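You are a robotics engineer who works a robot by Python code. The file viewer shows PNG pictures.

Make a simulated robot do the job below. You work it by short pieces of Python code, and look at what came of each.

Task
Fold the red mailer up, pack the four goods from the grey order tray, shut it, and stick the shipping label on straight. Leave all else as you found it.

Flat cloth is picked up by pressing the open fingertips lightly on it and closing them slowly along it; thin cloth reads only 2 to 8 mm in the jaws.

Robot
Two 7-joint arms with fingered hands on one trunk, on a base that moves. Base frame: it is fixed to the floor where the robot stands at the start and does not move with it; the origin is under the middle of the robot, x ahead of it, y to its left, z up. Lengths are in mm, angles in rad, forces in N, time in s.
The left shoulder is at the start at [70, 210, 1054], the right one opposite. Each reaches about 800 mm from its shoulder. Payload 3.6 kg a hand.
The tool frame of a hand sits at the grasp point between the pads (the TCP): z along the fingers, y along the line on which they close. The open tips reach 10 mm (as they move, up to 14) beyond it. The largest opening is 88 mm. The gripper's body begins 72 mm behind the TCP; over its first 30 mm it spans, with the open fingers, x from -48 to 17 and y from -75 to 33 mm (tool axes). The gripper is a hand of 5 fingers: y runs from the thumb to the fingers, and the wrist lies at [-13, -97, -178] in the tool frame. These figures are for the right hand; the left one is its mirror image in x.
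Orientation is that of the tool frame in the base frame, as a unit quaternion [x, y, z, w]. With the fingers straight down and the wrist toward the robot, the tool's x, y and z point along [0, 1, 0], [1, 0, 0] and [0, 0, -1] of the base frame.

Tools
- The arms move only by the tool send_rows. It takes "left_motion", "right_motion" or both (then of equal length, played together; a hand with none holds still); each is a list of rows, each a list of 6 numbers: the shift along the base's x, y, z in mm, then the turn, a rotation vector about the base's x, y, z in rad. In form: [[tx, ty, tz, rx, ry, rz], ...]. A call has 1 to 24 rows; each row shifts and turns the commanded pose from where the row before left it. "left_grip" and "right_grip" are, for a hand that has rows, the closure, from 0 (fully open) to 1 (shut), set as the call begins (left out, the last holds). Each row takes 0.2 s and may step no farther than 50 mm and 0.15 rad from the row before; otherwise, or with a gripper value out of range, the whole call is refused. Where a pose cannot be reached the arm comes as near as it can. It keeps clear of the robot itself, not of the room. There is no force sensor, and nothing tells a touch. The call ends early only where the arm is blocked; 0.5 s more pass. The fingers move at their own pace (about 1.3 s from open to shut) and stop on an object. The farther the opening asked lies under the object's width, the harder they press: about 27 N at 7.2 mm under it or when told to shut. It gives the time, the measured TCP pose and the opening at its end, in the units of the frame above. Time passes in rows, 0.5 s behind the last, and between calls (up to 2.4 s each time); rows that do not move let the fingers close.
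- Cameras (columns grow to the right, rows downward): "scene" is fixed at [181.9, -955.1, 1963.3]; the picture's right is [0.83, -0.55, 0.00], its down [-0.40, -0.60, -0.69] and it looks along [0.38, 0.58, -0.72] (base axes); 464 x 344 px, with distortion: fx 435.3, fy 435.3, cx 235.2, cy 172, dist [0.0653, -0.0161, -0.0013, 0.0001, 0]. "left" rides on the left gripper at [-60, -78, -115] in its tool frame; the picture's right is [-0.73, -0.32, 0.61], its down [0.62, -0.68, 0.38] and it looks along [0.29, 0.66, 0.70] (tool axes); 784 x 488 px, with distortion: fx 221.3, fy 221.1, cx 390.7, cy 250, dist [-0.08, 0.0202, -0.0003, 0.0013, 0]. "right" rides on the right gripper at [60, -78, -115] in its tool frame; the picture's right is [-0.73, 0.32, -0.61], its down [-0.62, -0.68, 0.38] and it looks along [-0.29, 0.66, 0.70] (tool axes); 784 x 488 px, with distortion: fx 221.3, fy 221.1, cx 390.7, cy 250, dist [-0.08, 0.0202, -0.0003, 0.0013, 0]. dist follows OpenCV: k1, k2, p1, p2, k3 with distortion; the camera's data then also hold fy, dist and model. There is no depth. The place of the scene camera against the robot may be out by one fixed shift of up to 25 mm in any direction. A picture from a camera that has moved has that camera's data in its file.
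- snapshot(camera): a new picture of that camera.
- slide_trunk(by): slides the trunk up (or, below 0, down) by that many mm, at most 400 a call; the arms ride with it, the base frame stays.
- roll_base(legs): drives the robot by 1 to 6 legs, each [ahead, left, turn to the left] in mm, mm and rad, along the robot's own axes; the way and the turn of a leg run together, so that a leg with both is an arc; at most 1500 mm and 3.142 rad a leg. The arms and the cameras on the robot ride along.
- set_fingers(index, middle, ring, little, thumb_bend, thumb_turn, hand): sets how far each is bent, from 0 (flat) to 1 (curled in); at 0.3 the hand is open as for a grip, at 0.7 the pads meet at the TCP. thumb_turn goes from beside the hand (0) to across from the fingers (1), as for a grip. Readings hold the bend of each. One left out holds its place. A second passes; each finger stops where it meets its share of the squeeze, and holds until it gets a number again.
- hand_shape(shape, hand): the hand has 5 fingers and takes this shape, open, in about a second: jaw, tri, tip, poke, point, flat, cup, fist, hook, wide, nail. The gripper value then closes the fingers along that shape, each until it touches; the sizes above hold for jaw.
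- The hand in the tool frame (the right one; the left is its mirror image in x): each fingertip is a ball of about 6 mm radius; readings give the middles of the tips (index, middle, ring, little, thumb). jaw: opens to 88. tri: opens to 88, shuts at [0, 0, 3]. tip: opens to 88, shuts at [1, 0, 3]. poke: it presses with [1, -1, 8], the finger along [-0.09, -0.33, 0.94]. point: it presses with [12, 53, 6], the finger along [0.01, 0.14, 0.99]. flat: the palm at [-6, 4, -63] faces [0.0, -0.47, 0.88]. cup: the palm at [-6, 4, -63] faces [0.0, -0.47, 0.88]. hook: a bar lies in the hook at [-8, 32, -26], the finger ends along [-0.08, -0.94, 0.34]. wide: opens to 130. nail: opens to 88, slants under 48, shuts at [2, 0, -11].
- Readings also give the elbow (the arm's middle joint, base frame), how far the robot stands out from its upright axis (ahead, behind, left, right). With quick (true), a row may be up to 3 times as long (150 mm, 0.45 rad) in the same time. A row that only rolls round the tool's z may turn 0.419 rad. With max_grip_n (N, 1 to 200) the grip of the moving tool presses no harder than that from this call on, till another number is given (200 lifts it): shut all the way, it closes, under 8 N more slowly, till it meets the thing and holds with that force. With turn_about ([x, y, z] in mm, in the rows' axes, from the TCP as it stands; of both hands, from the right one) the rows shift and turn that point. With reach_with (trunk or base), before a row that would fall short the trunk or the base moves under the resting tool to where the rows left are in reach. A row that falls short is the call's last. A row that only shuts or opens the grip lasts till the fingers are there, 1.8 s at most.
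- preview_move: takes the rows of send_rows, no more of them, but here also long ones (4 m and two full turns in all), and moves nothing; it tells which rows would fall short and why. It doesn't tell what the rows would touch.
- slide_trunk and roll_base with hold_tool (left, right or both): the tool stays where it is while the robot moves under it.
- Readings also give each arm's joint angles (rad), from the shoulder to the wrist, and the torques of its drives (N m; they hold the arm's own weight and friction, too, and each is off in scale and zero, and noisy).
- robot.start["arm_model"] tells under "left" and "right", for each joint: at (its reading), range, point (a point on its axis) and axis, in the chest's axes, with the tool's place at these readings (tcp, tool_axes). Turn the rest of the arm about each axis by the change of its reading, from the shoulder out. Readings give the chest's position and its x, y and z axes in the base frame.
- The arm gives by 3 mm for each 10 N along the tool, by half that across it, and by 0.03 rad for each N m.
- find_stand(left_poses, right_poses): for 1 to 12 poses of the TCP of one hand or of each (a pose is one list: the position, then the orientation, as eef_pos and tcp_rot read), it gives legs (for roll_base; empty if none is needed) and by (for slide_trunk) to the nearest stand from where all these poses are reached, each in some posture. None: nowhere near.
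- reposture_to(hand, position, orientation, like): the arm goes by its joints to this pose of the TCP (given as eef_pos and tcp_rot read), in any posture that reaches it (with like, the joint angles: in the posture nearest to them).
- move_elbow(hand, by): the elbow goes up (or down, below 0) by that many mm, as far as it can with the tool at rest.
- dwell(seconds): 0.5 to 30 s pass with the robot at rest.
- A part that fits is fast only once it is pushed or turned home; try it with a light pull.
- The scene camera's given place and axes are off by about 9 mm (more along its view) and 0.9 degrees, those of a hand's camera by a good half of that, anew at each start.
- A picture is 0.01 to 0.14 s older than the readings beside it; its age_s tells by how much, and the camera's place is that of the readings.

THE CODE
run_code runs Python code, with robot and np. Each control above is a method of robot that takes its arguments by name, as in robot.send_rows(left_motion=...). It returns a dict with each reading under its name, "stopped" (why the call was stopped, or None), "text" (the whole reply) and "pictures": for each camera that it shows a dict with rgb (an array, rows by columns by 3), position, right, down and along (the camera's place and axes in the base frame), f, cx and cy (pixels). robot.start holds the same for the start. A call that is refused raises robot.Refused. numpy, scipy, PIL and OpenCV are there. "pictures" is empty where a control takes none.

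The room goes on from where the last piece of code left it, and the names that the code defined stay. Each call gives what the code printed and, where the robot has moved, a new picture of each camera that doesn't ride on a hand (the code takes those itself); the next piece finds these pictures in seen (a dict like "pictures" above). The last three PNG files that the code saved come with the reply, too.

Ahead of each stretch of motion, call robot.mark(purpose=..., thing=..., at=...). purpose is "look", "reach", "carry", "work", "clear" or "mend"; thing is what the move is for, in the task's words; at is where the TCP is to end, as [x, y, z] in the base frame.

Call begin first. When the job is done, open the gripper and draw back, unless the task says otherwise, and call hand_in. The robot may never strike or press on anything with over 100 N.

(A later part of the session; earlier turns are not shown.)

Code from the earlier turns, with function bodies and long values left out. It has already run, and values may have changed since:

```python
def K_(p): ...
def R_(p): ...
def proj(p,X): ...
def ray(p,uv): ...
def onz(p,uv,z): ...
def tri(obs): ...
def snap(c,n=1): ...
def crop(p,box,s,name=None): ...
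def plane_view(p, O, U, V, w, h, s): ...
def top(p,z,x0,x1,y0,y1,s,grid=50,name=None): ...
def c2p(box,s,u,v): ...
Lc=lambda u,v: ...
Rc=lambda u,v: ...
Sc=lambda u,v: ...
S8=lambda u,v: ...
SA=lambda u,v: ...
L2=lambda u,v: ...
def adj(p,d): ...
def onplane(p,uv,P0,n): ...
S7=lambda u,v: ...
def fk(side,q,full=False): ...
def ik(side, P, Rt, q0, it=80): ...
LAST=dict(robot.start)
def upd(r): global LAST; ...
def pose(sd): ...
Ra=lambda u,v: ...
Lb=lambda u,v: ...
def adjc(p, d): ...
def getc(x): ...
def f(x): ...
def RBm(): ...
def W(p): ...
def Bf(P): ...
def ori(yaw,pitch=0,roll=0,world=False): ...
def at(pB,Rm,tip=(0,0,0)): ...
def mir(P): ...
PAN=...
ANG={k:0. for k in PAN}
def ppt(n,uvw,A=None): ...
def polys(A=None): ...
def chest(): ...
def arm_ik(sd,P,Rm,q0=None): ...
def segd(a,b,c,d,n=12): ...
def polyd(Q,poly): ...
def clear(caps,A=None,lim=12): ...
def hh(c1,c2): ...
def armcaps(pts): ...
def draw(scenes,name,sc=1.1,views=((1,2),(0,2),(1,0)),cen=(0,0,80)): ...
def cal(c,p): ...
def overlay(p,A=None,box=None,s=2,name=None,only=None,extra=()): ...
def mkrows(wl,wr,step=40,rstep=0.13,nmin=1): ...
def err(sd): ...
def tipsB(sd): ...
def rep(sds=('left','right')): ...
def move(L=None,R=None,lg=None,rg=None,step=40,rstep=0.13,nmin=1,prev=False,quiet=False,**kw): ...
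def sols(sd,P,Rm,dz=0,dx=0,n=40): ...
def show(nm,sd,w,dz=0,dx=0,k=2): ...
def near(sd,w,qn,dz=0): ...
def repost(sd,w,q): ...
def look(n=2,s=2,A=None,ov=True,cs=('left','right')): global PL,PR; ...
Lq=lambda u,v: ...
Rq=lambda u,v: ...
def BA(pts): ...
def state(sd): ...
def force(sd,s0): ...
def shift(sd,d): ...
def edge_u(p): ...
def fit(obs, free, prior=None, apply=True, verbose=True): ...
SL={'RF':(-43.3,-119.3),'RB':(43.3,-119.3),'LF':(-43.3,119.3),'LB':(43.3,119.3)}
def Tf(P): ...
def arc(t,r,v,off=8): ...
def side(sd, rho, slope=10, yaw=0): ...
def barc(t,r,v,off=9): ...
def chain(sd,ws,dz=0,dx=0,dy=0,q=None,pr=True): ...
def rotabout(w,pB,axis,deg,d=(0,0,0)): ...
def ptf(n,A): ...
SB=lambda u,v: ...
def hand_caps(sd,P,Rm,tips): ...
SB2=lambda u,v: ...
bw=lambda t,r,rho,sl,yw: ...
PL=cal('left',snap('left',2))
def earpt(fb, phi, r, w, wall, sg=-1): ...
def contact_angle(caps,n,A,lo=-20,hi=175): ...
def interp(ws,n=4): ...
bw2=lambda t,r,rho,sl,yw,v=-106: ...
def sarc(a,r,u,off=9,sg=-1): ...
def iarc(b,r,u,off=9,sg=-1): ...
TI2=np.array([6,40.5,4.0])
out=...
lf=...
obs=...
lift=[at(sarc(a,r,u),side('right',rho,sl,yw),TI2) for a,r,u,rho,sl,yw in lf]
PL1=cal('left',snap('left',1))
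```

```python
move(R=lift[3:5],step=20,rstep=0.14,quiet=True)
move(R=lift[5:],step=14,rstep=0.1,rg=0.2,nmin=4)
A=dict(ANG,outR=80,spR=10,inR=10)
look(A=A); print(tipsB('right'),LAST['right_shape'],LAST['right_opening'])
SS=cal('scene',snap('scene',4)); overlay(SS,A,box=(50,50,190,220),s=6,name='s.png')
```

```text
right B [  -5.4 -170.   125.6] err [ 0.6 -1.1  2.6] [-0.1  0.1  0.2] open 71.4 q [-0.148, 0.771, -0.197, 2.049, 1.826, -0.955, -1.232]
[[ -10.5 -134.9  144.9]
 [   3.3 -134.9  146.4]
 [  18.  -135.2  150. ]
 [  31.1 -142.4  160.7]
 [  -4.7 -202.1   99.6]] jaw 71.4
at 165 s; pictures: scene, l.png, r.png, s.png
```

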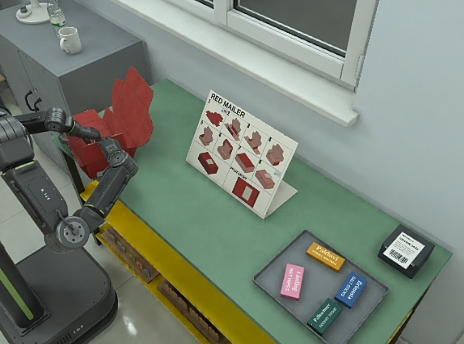

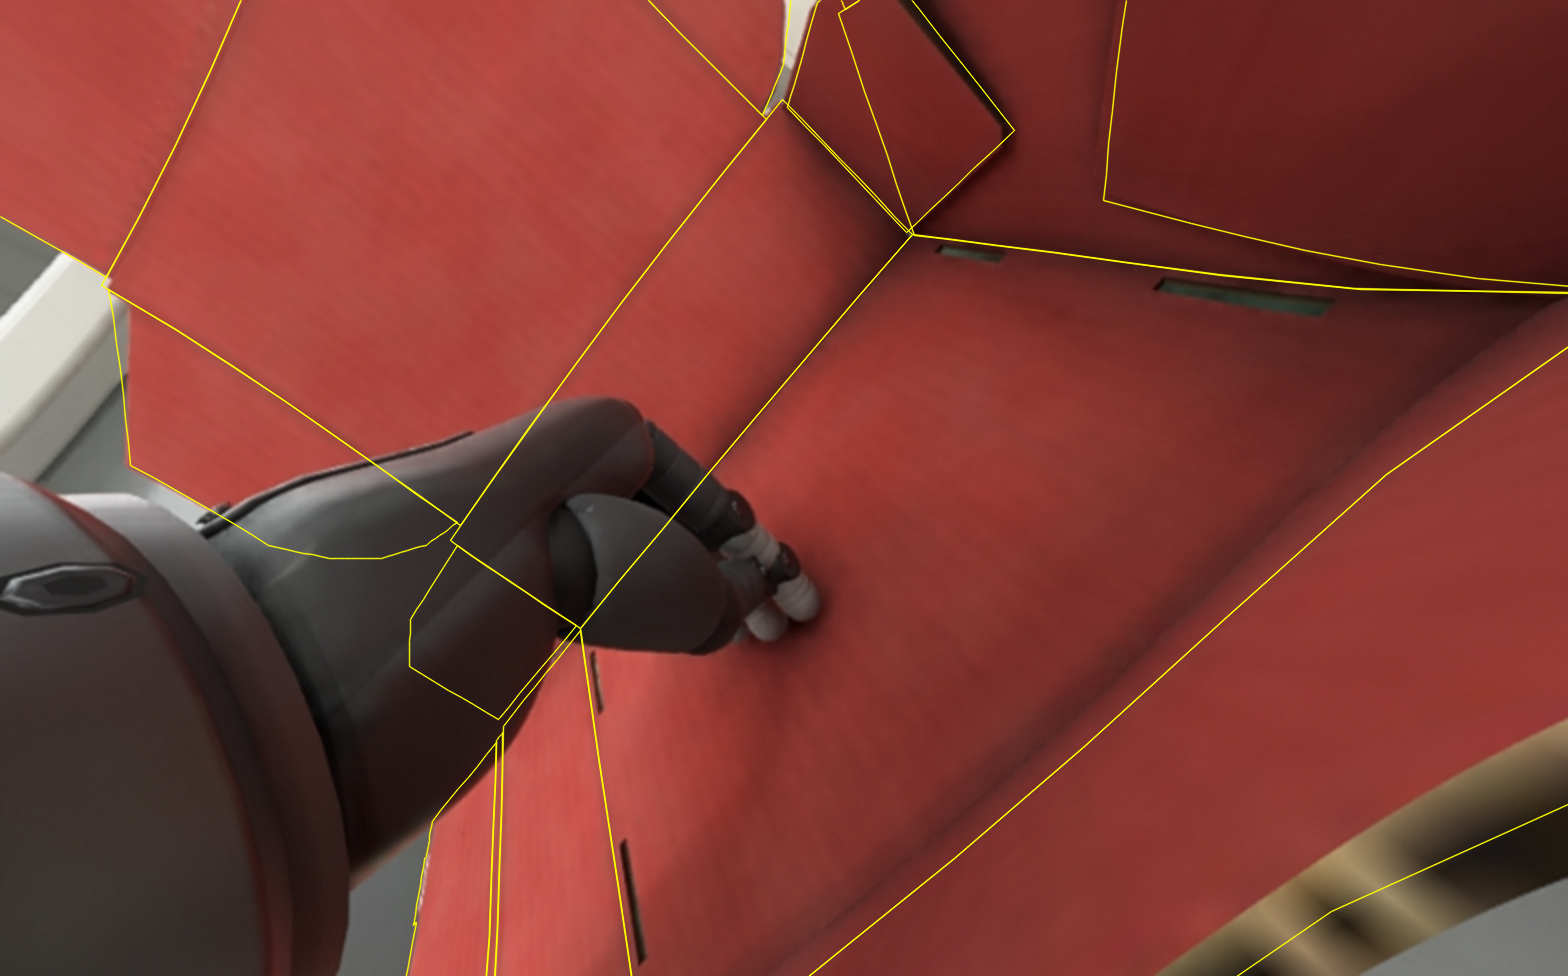

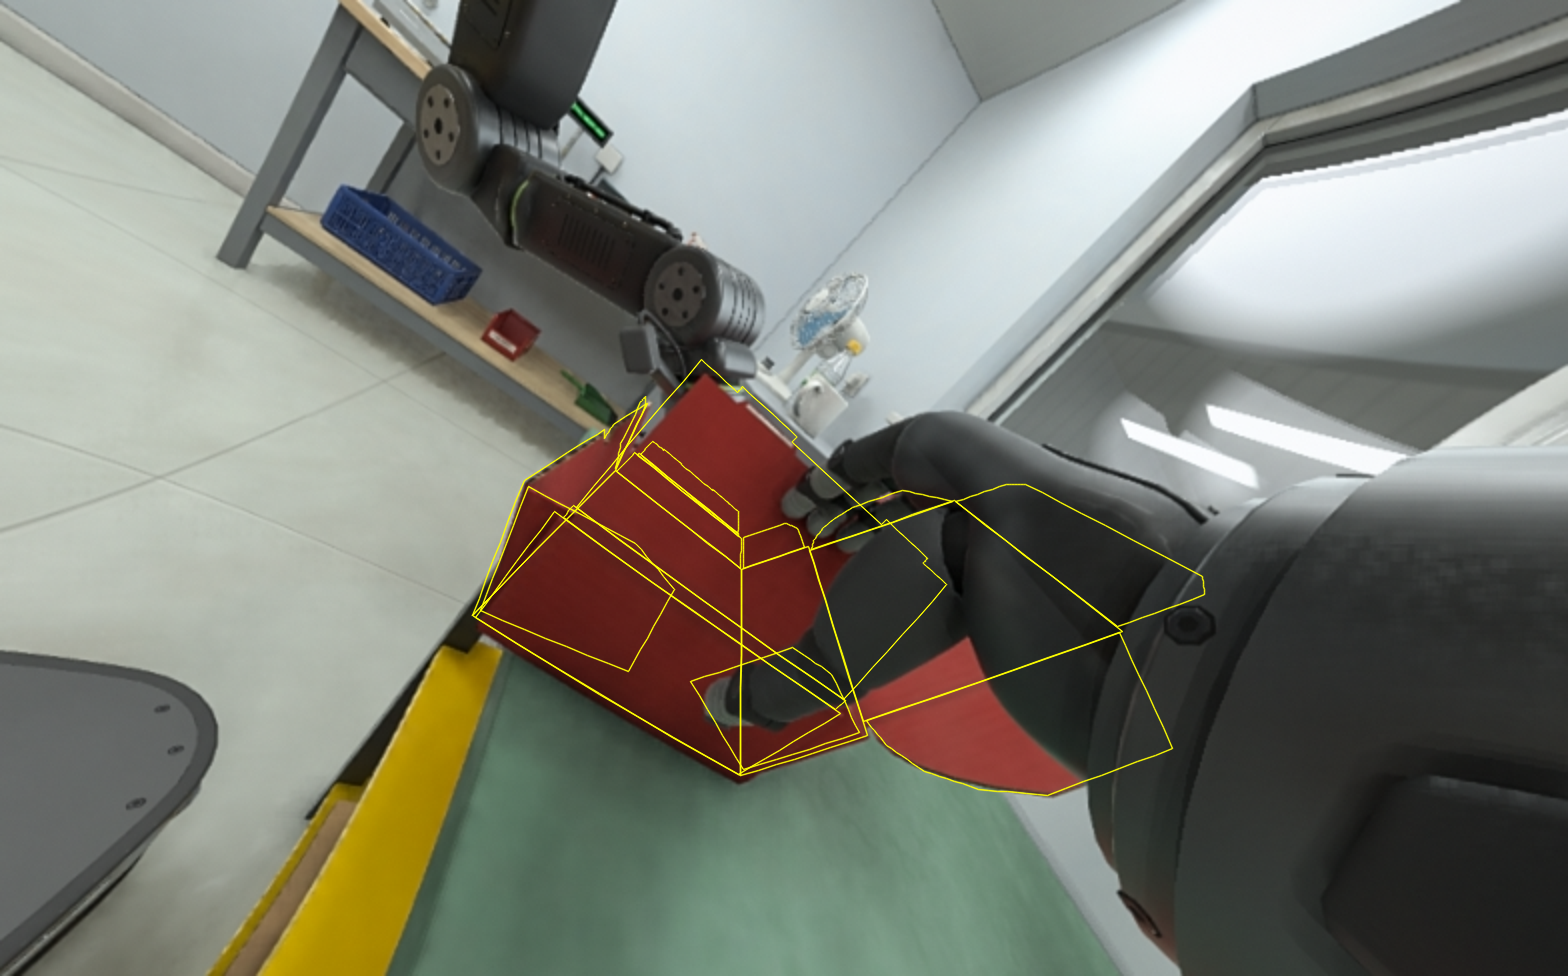

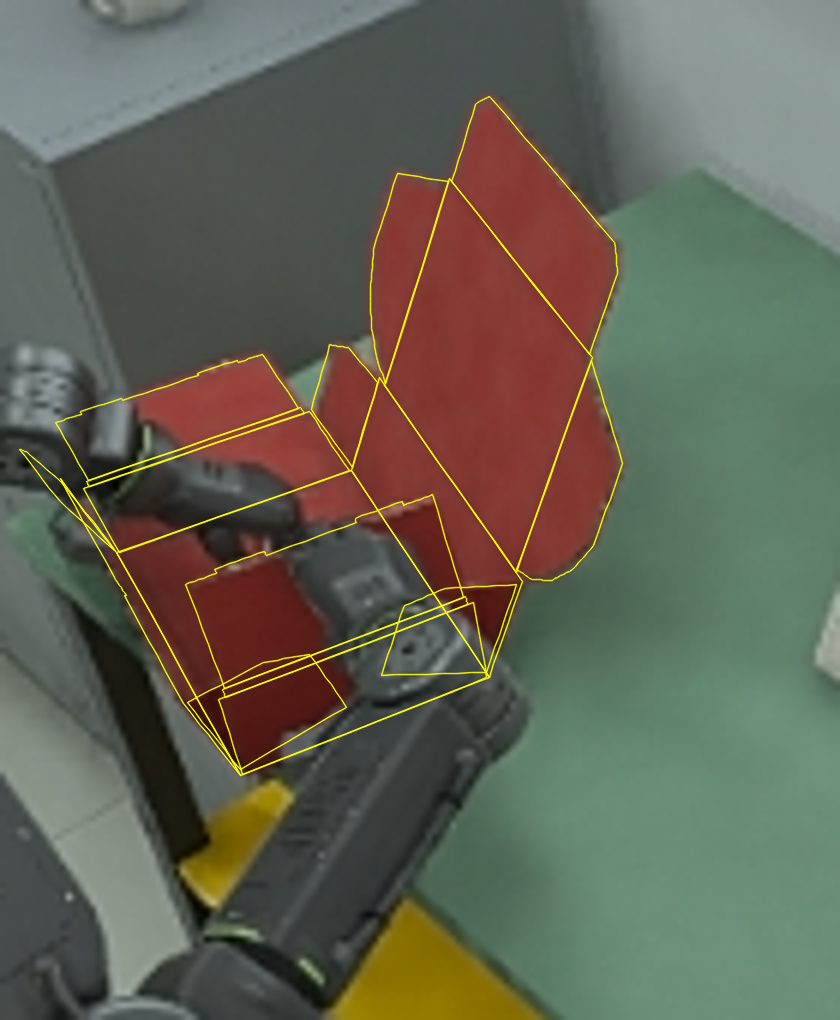

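```python
over=[at(iarc(b,r,-10),ori(90,p),TI2) for b,r,p in [(20,54,30),(38,54,27),(56,54,24)]]
robot.mark(purpose='work',thing='red mailer right inner wall',at=over[-1][0].round().tolist())
s0=state('right')
move(R=over,step=12,rstep=0.1)
print(force('right',s0))
A=dict(ANG,outR=92,spR=30,inR=25)
look(A=A); print(tipsB('right'))
SS=cal('scene',snap('scene',4)); overlay(SS,A,box=(50,50,190,220),s=6,name='s.png')
```

```text
right B [  -2.9 -120.2  109.4] err [ 1.1 -1.2  1.9] [ 0.2 -0.   0.1] open 71.7 q [0.065, 0.724, -0.443, 2.086, 1.438, -0.942, -0.874]
(array([-1.6, -4.3,  4.8]), array([  2.5,  48.9, -14.7]))
[[  -7.6  -80.2  122.8]
 [   5.8  -81.9  123.2]
 [  20.5  -81.5  126.9]
 [  33.6  -86.6  138.7]
 [  -3.7 -157.2   89.6]]
at 167 s; pictures: scene, l.png, r.png, s.png
```

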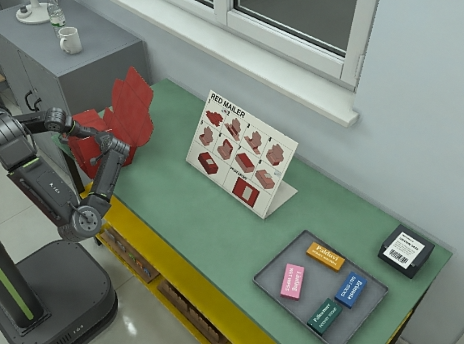

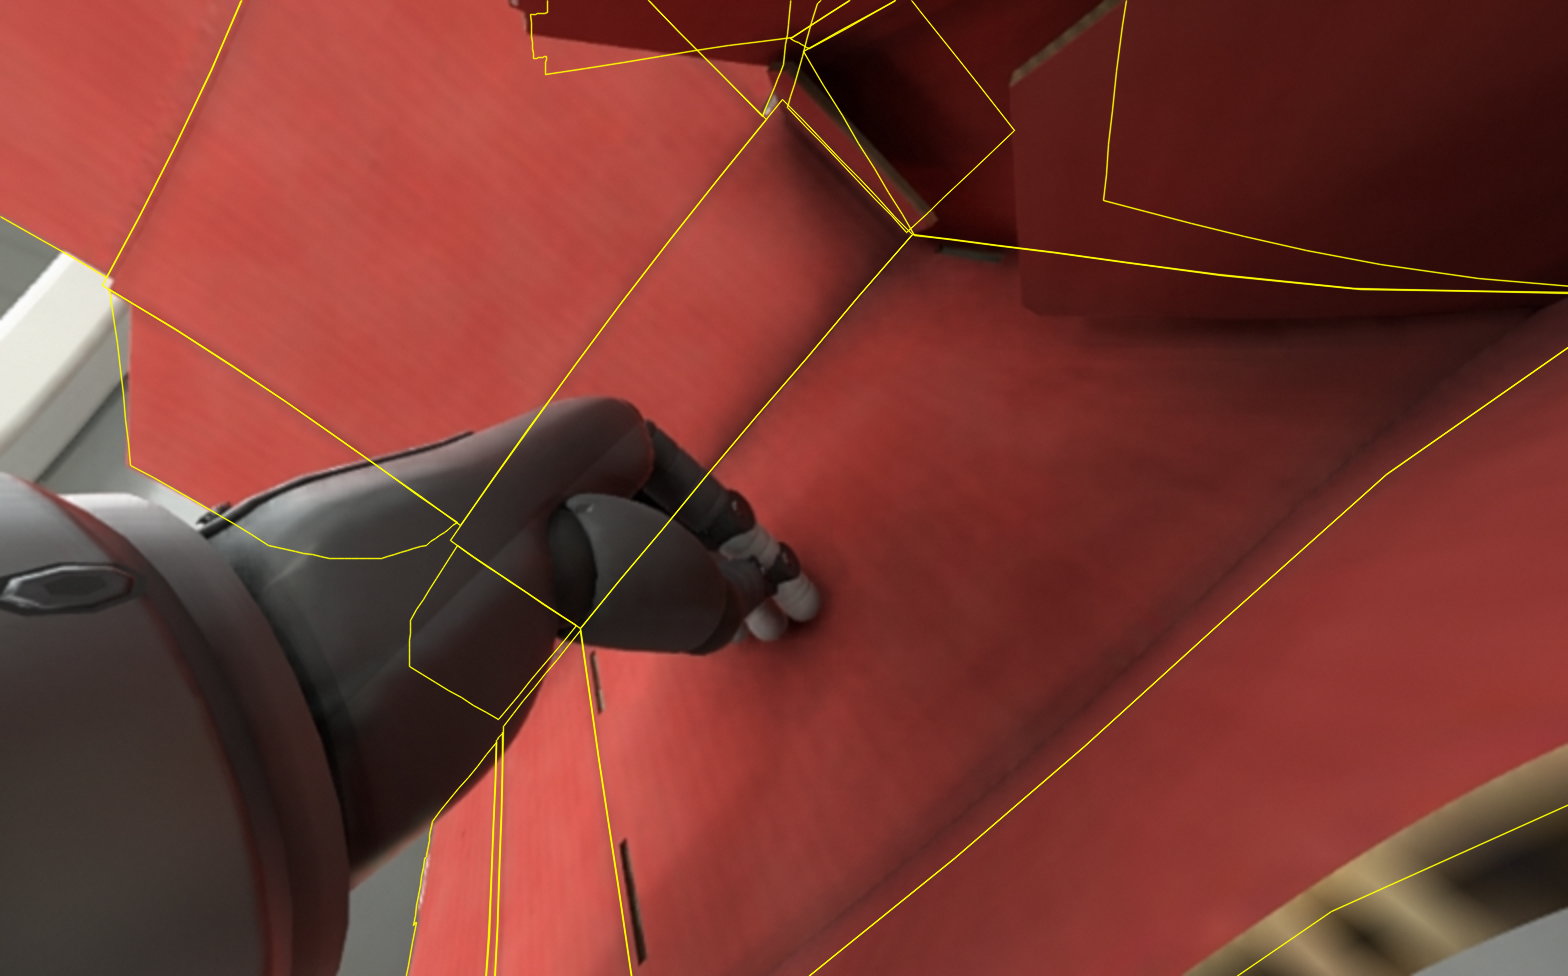

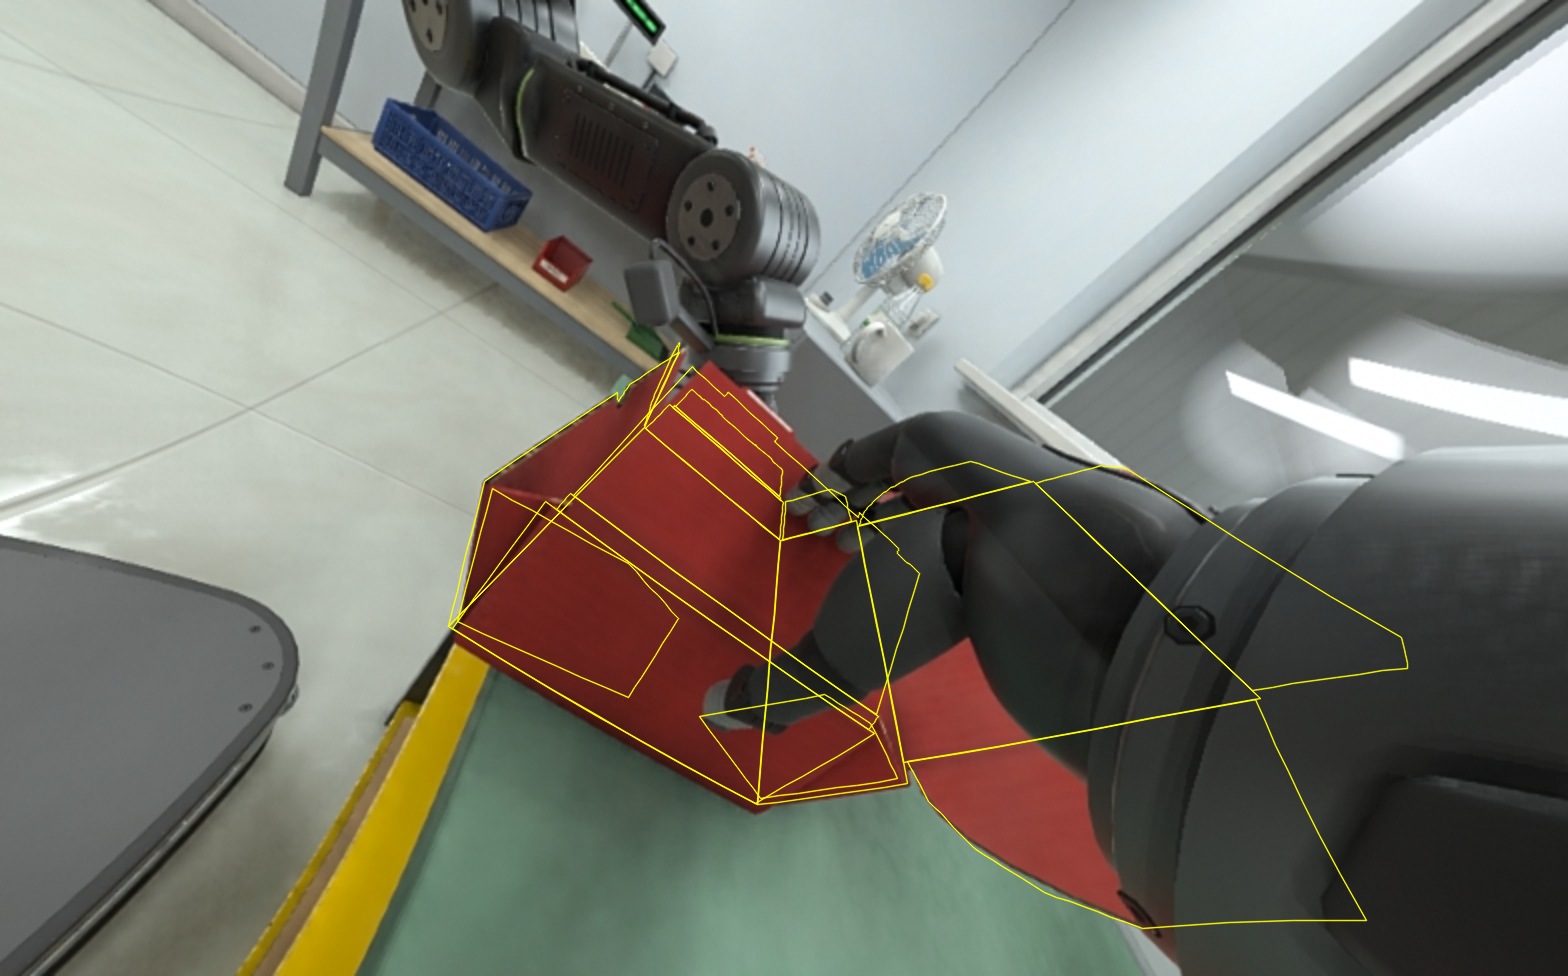

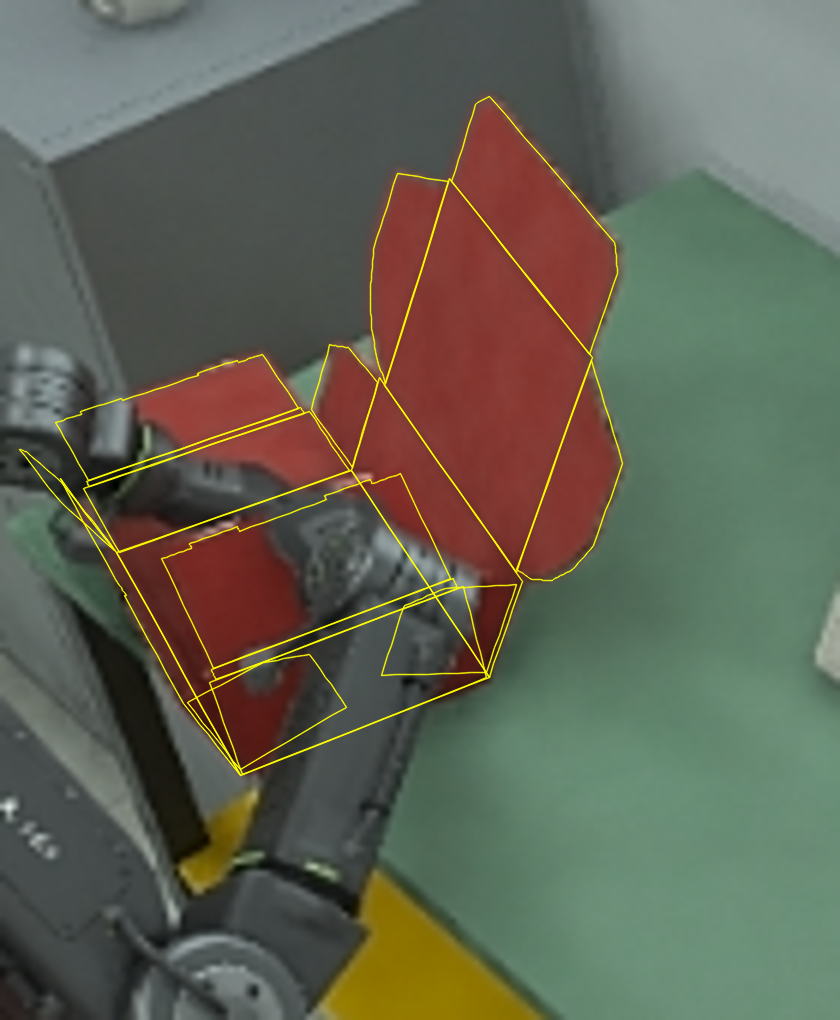

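```python
ANG.update(outR=102,spR=20,inR=20,eBR=120,eFR=112)
obs=[(PL,L2(527,32),'inR',(76.5,-287)),(PR,L2(710,363),'inR',(-76.5,-287,-3)),(PR,L2(568,497),'outR',(-82,-204,-3)),(PL,L2(933,222),'eBR',(87,-200,-1.5)),(PL,L2(1011,86),'eFR',(-141,-200,0)),(PL,L2(1024,310),'eFR',(-87,-200,0))]
fit(obs,['outR','inR','eBR','eFR','front'])
overlay(PL,name='l.png'); overlay(PR,box=(200,150,500,420),s=4,name='r.png')
for n in('eBR','eFR','outR','inR'): print(n,ppt(n,PAN[n][3]).round()[:5].tolist())
```

```text
{'outR': 94.2, 'inR': 25.9, 'eBR': 110.3, 'eFR': 115.1, 'front': 76.3} res [ 1.5  6.8 11.4  0.3  6.7  6.8]
eBR [[83.0, -122.0, 3.0], [21.0, -96.0, 37.0], [46.0, -96.0, 85.0], [73.0, -104.0, 85.0], [116.0, -122.0, 65.0]]
eFR [[-82.0, -122.0, 3.0], [-16.0, -90.0, 20.0], [-29.0, -90.0, 72.0], [-54.0, -100.0, 80.0], [-99.0, -122.0, 71.0]]
outR [[-82.0, -125.0, 0.0], [82.0, -125.0, 0.0], [82.0, -119.0, 79.0], [-82.0, -119.0, 79.0]]
inR [[-76.0, -116.0, 86.0], [76.0, -116.0, 86.0], [76.0, -58.0, 134.0], [58.0, -58.0, 134.0], [58.0, -55.0, 136.0]]
at 167 s; pictures: l.png, r.png
```

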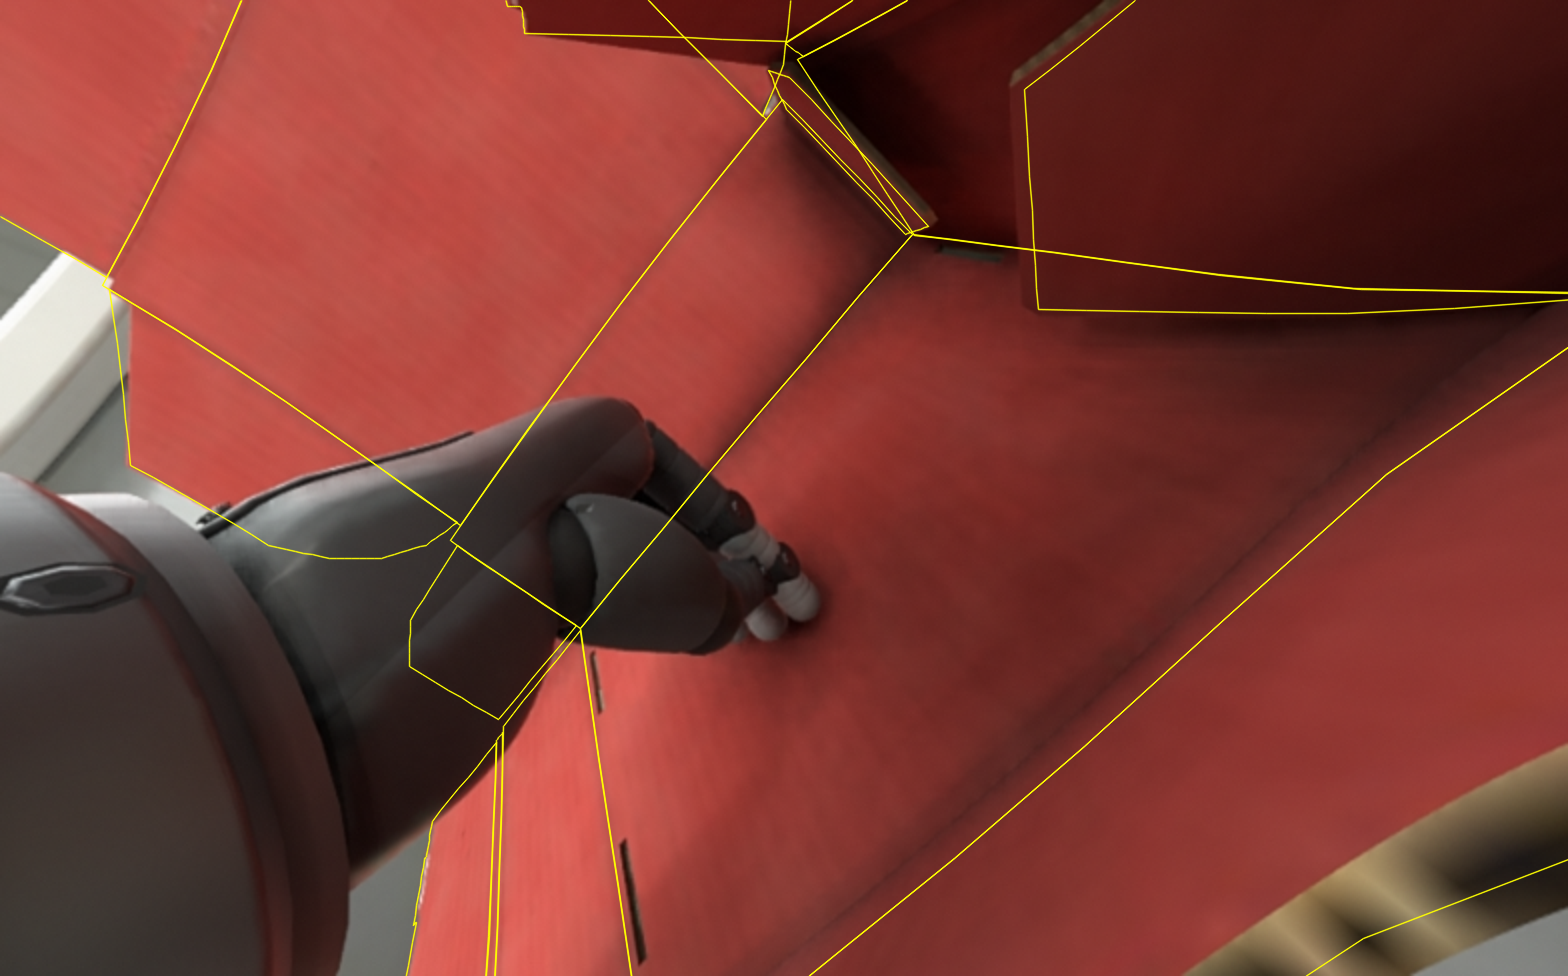

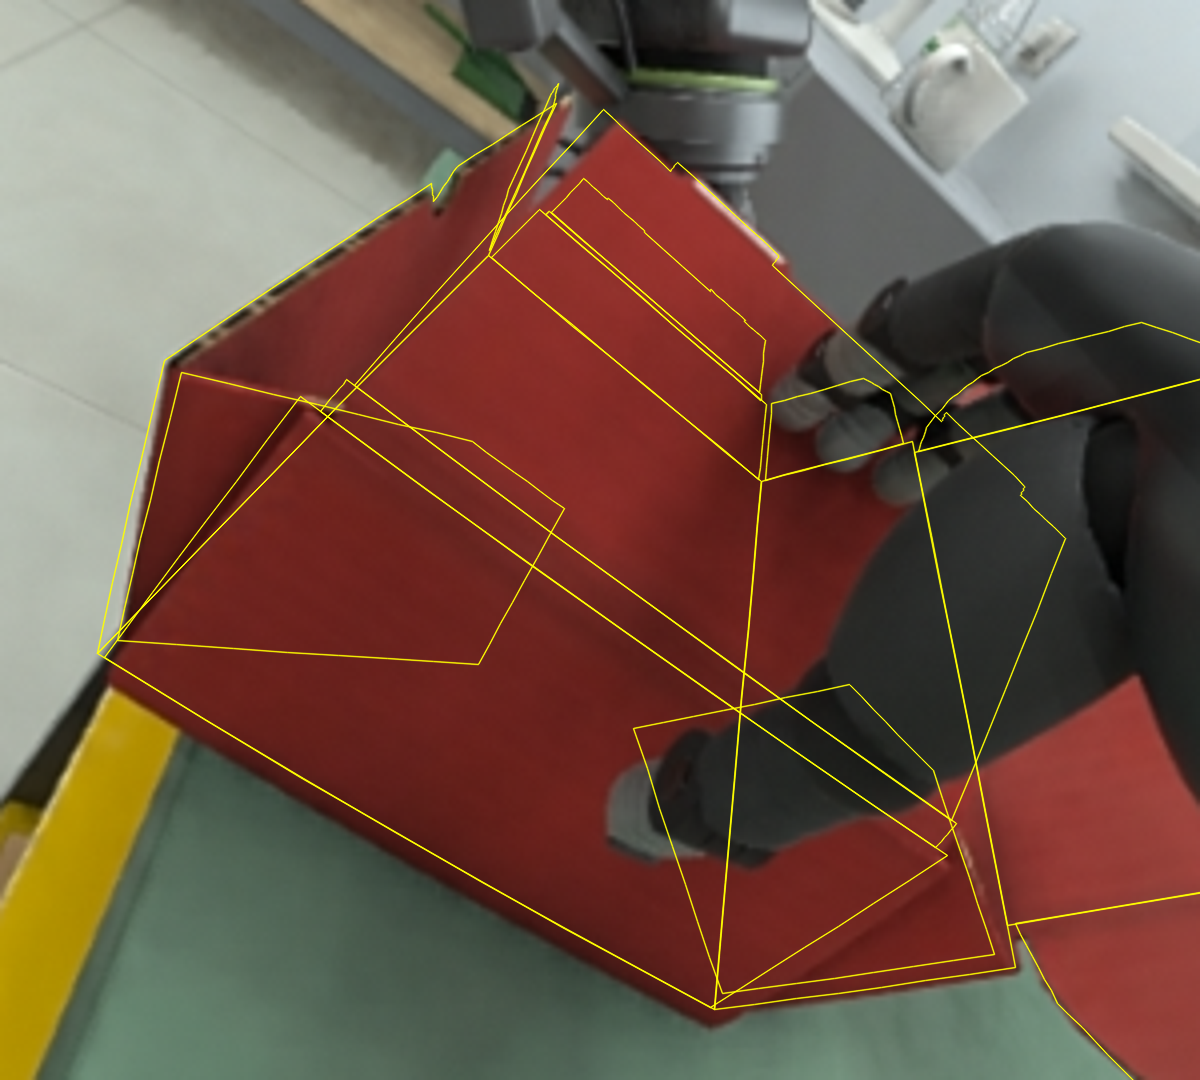

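```python
w1=at((-10,-68,112),ori(90,22),TI2); w2=at((-10,-62,100),ori(90,20),TI2)
move(R=[w1,w2],step=8,rstep=0.1)
print(force('right',s0))
A=dict(ANG,outR=99,spR=35,inR=30)
look(A=A); print(tipsB('right'))
SS=cal('scene',snap('scene',4)); overlay(SS,A,box=(50,50,190,220),s=6,name='s.png')
```

```text
right B [  -3.2 -102.3   91.7] err [ 0.8 -0.9  1.8] [0.4 0.1 0.3] open 71.7 q [0.126, 0.667, -0.527, 2.047, 1.306, -0.97, -0.796]
(array([-2.5, -2.6,  4.5]), array([  3.7,  66.5, -33.4]))
[[ -10.1  -62.4  102.6]
 [   5.6  -62.   103.6]
 [  20.2  -62.5  106.5]
 [  33.3  -66.8  118.7]
 [  -3.9 -140.6   74.4]]
at 168 s; pictures: scene, l.png, r.png, s.png
```

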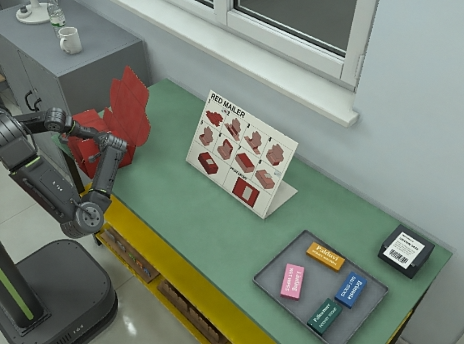

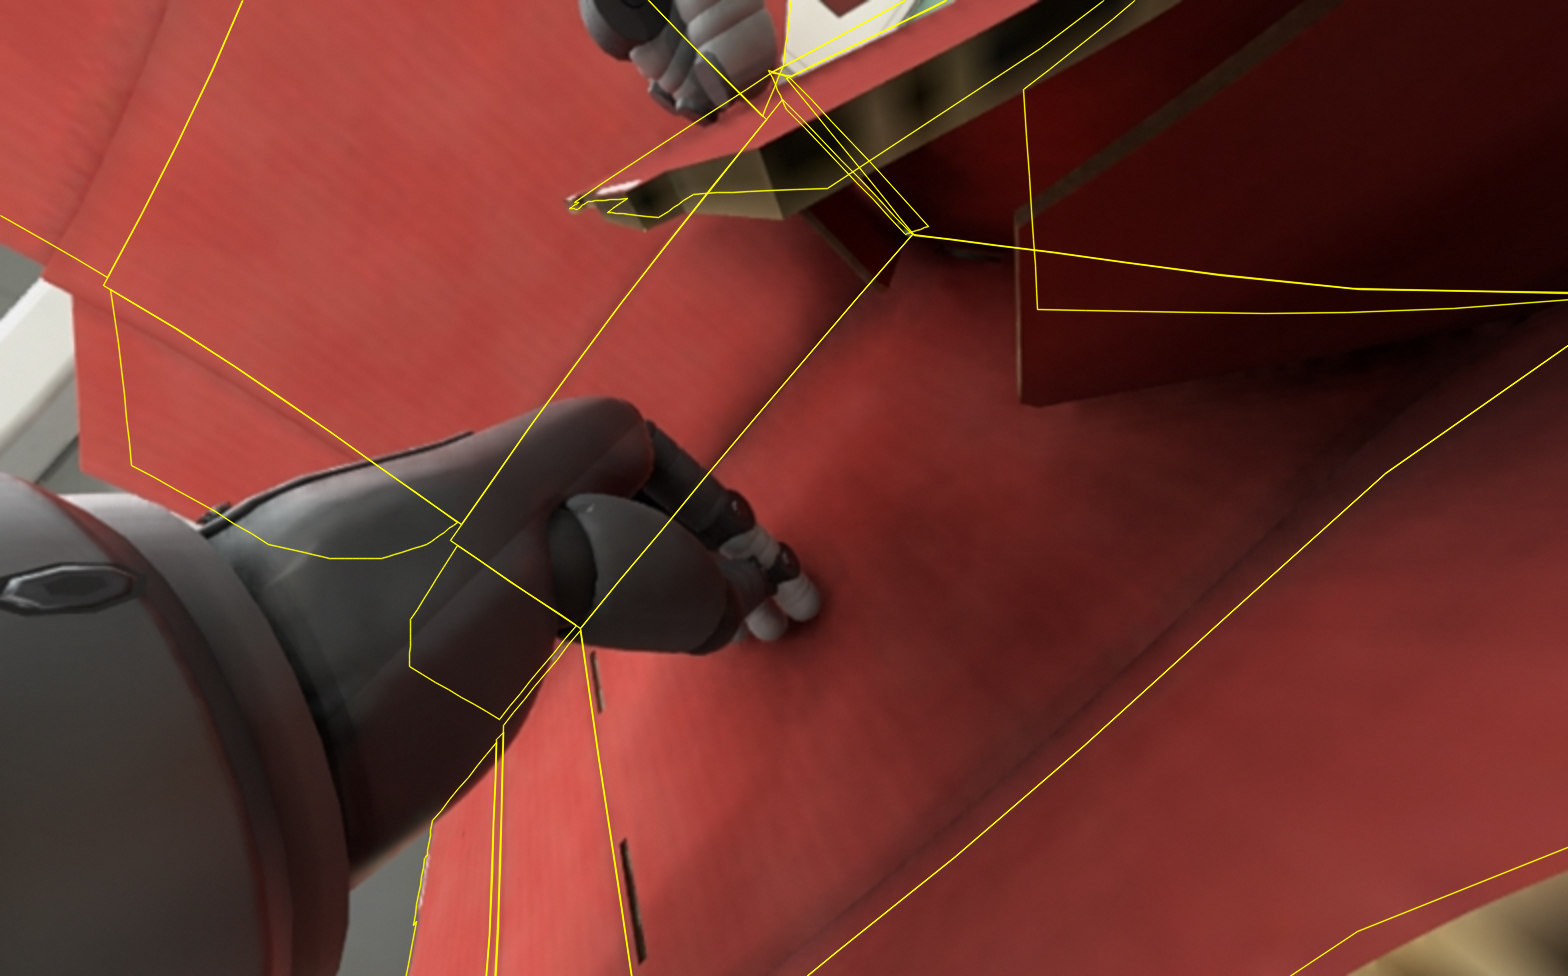

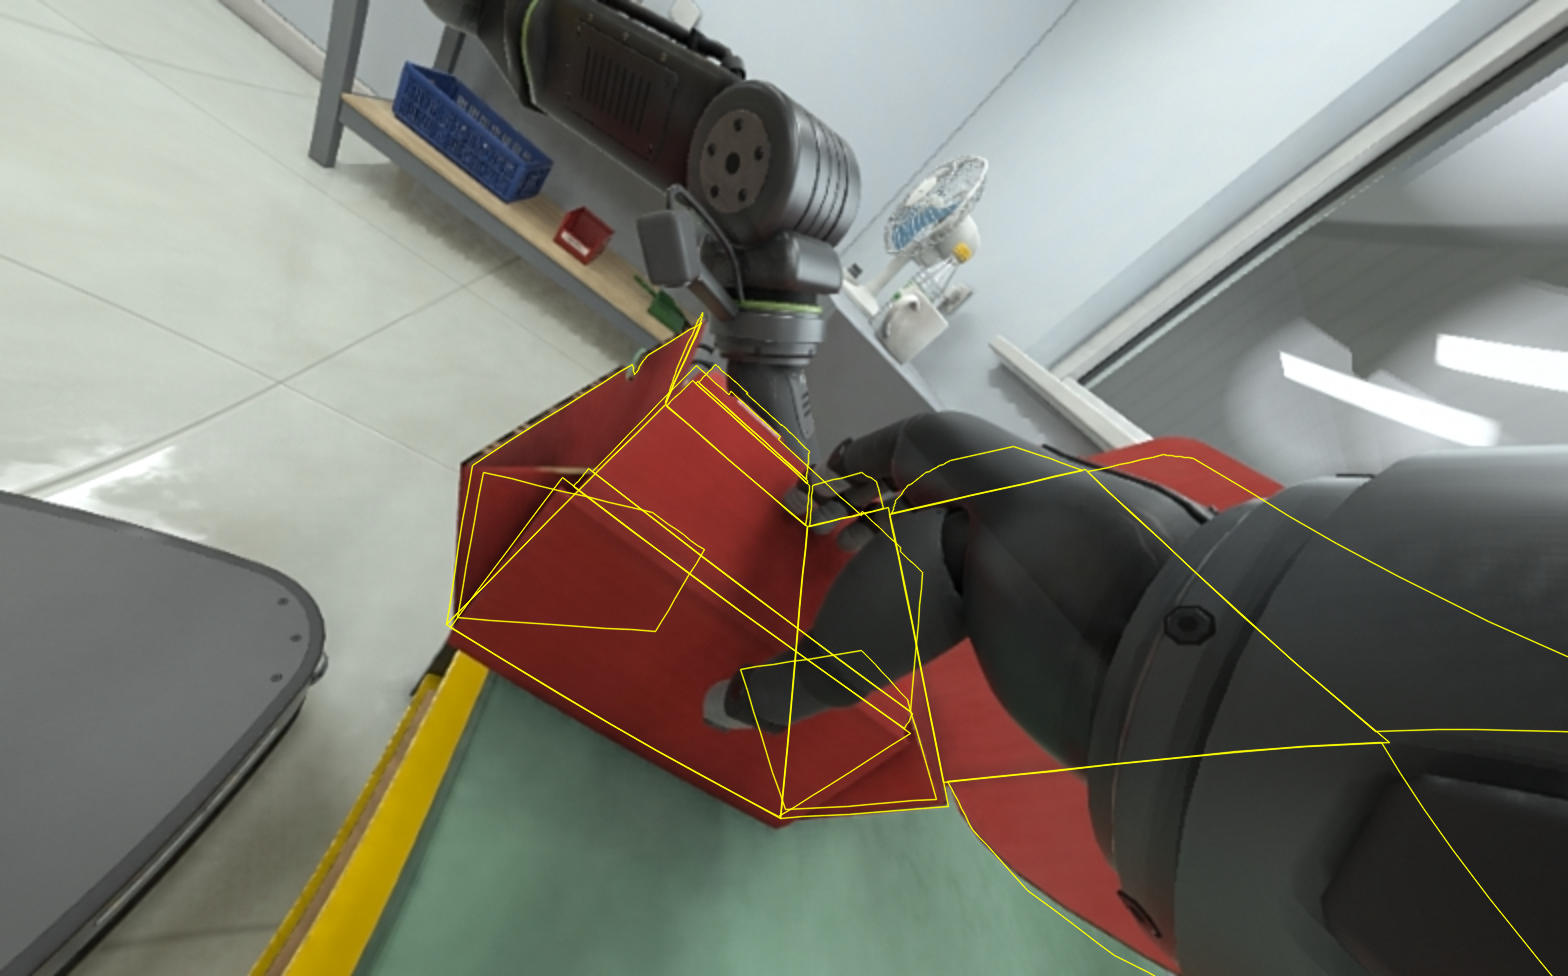

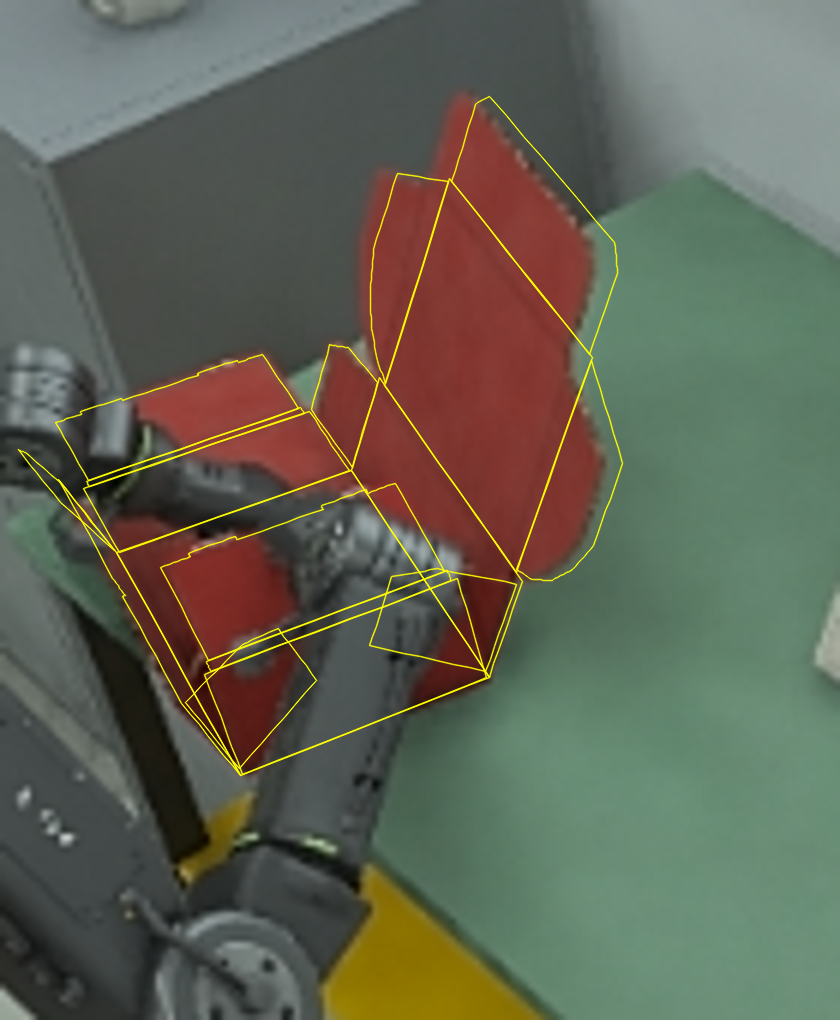

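```python
ANG.update(outR=100,spR=35,inR=30,eBR=125,eFR=128,back=66,front=73)
obs=[(PL,L2(781,218),'inR',(-28,-290,0)),(PL,L2(759,149),'inR',(-28,-290,-3)),(PL,L2(645,230),'inR',(28,-290,0)),(PR,L2(718,368),'inR',(-76.5,-287,-3)),(PR,L2(566,498),'outR',(-82,-204,-3)),(PR,L2(908,738),'outR',(82,-204,-3)),
(PL,L2(887,288),'eBR',(87,-200,-1.5)),(PL,L2(1019,222),'eFR',(-141,-200,0)),(PL,L2(1022,405),'eFR',(-87,-200,0)),(PR,L2(461,465),'front',(-159,-124.5,-3)),
(PL,L2(44,275),'lid',(321,114)),(PL,L2(80,469),'duL',(288,183))]
fit(obs,['outR','spR','inR','eBR','eFR','front','back'])
overlay(PL,name='l.png'); overlay(PR,box=(200,150,500,420),s=4,name='r.png')
for n in('eBR','eFR','outR','inR'): print(n,ppt(n,PAN[n][3]).round()[:5].tolist())
```

```text
{'outR': 95.0, 'spR': -103.8, 'inR': 180.5, 'eBR': 126.1, 'eFR': 135.3, 'front': 75.6, 'back': 65.1} res [ 5.7 24.  17.3 28.9  9.9  7.6  1.   1.8  4.1  3.6  1.2  5.7]
eBR [[83.0, -121.0, 3.0], [28.0, -77.0, 30.0], [51.0, -77.0, 79.0], [75.0, -92.0, 82.0], [113.0, -121.0, 66.0]]
eFR [[-83.0, -121.0, 3.0], [-32.0, -67.0, 17.0], [-45.0, -67.0, 69.0], [-65.0, -85.0, 77.0], [-100.0, -121.0, 71.0]]
outR [[-82.0, -124.0, 0.0], [82.0, -124.0, 0.0], [82.0, -118.0, 79.0], [-82.0, -118.0, 79.0]]
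inR [[-77.0, -124.0, 78.0], [77.0, -124.0, 78.0], [77.0, -49.0, 89.0], [58.0, -49.0, 89.0], [58.0, -46.0, 89.0]]
at 168 s; pictures: l.png, r.png
```

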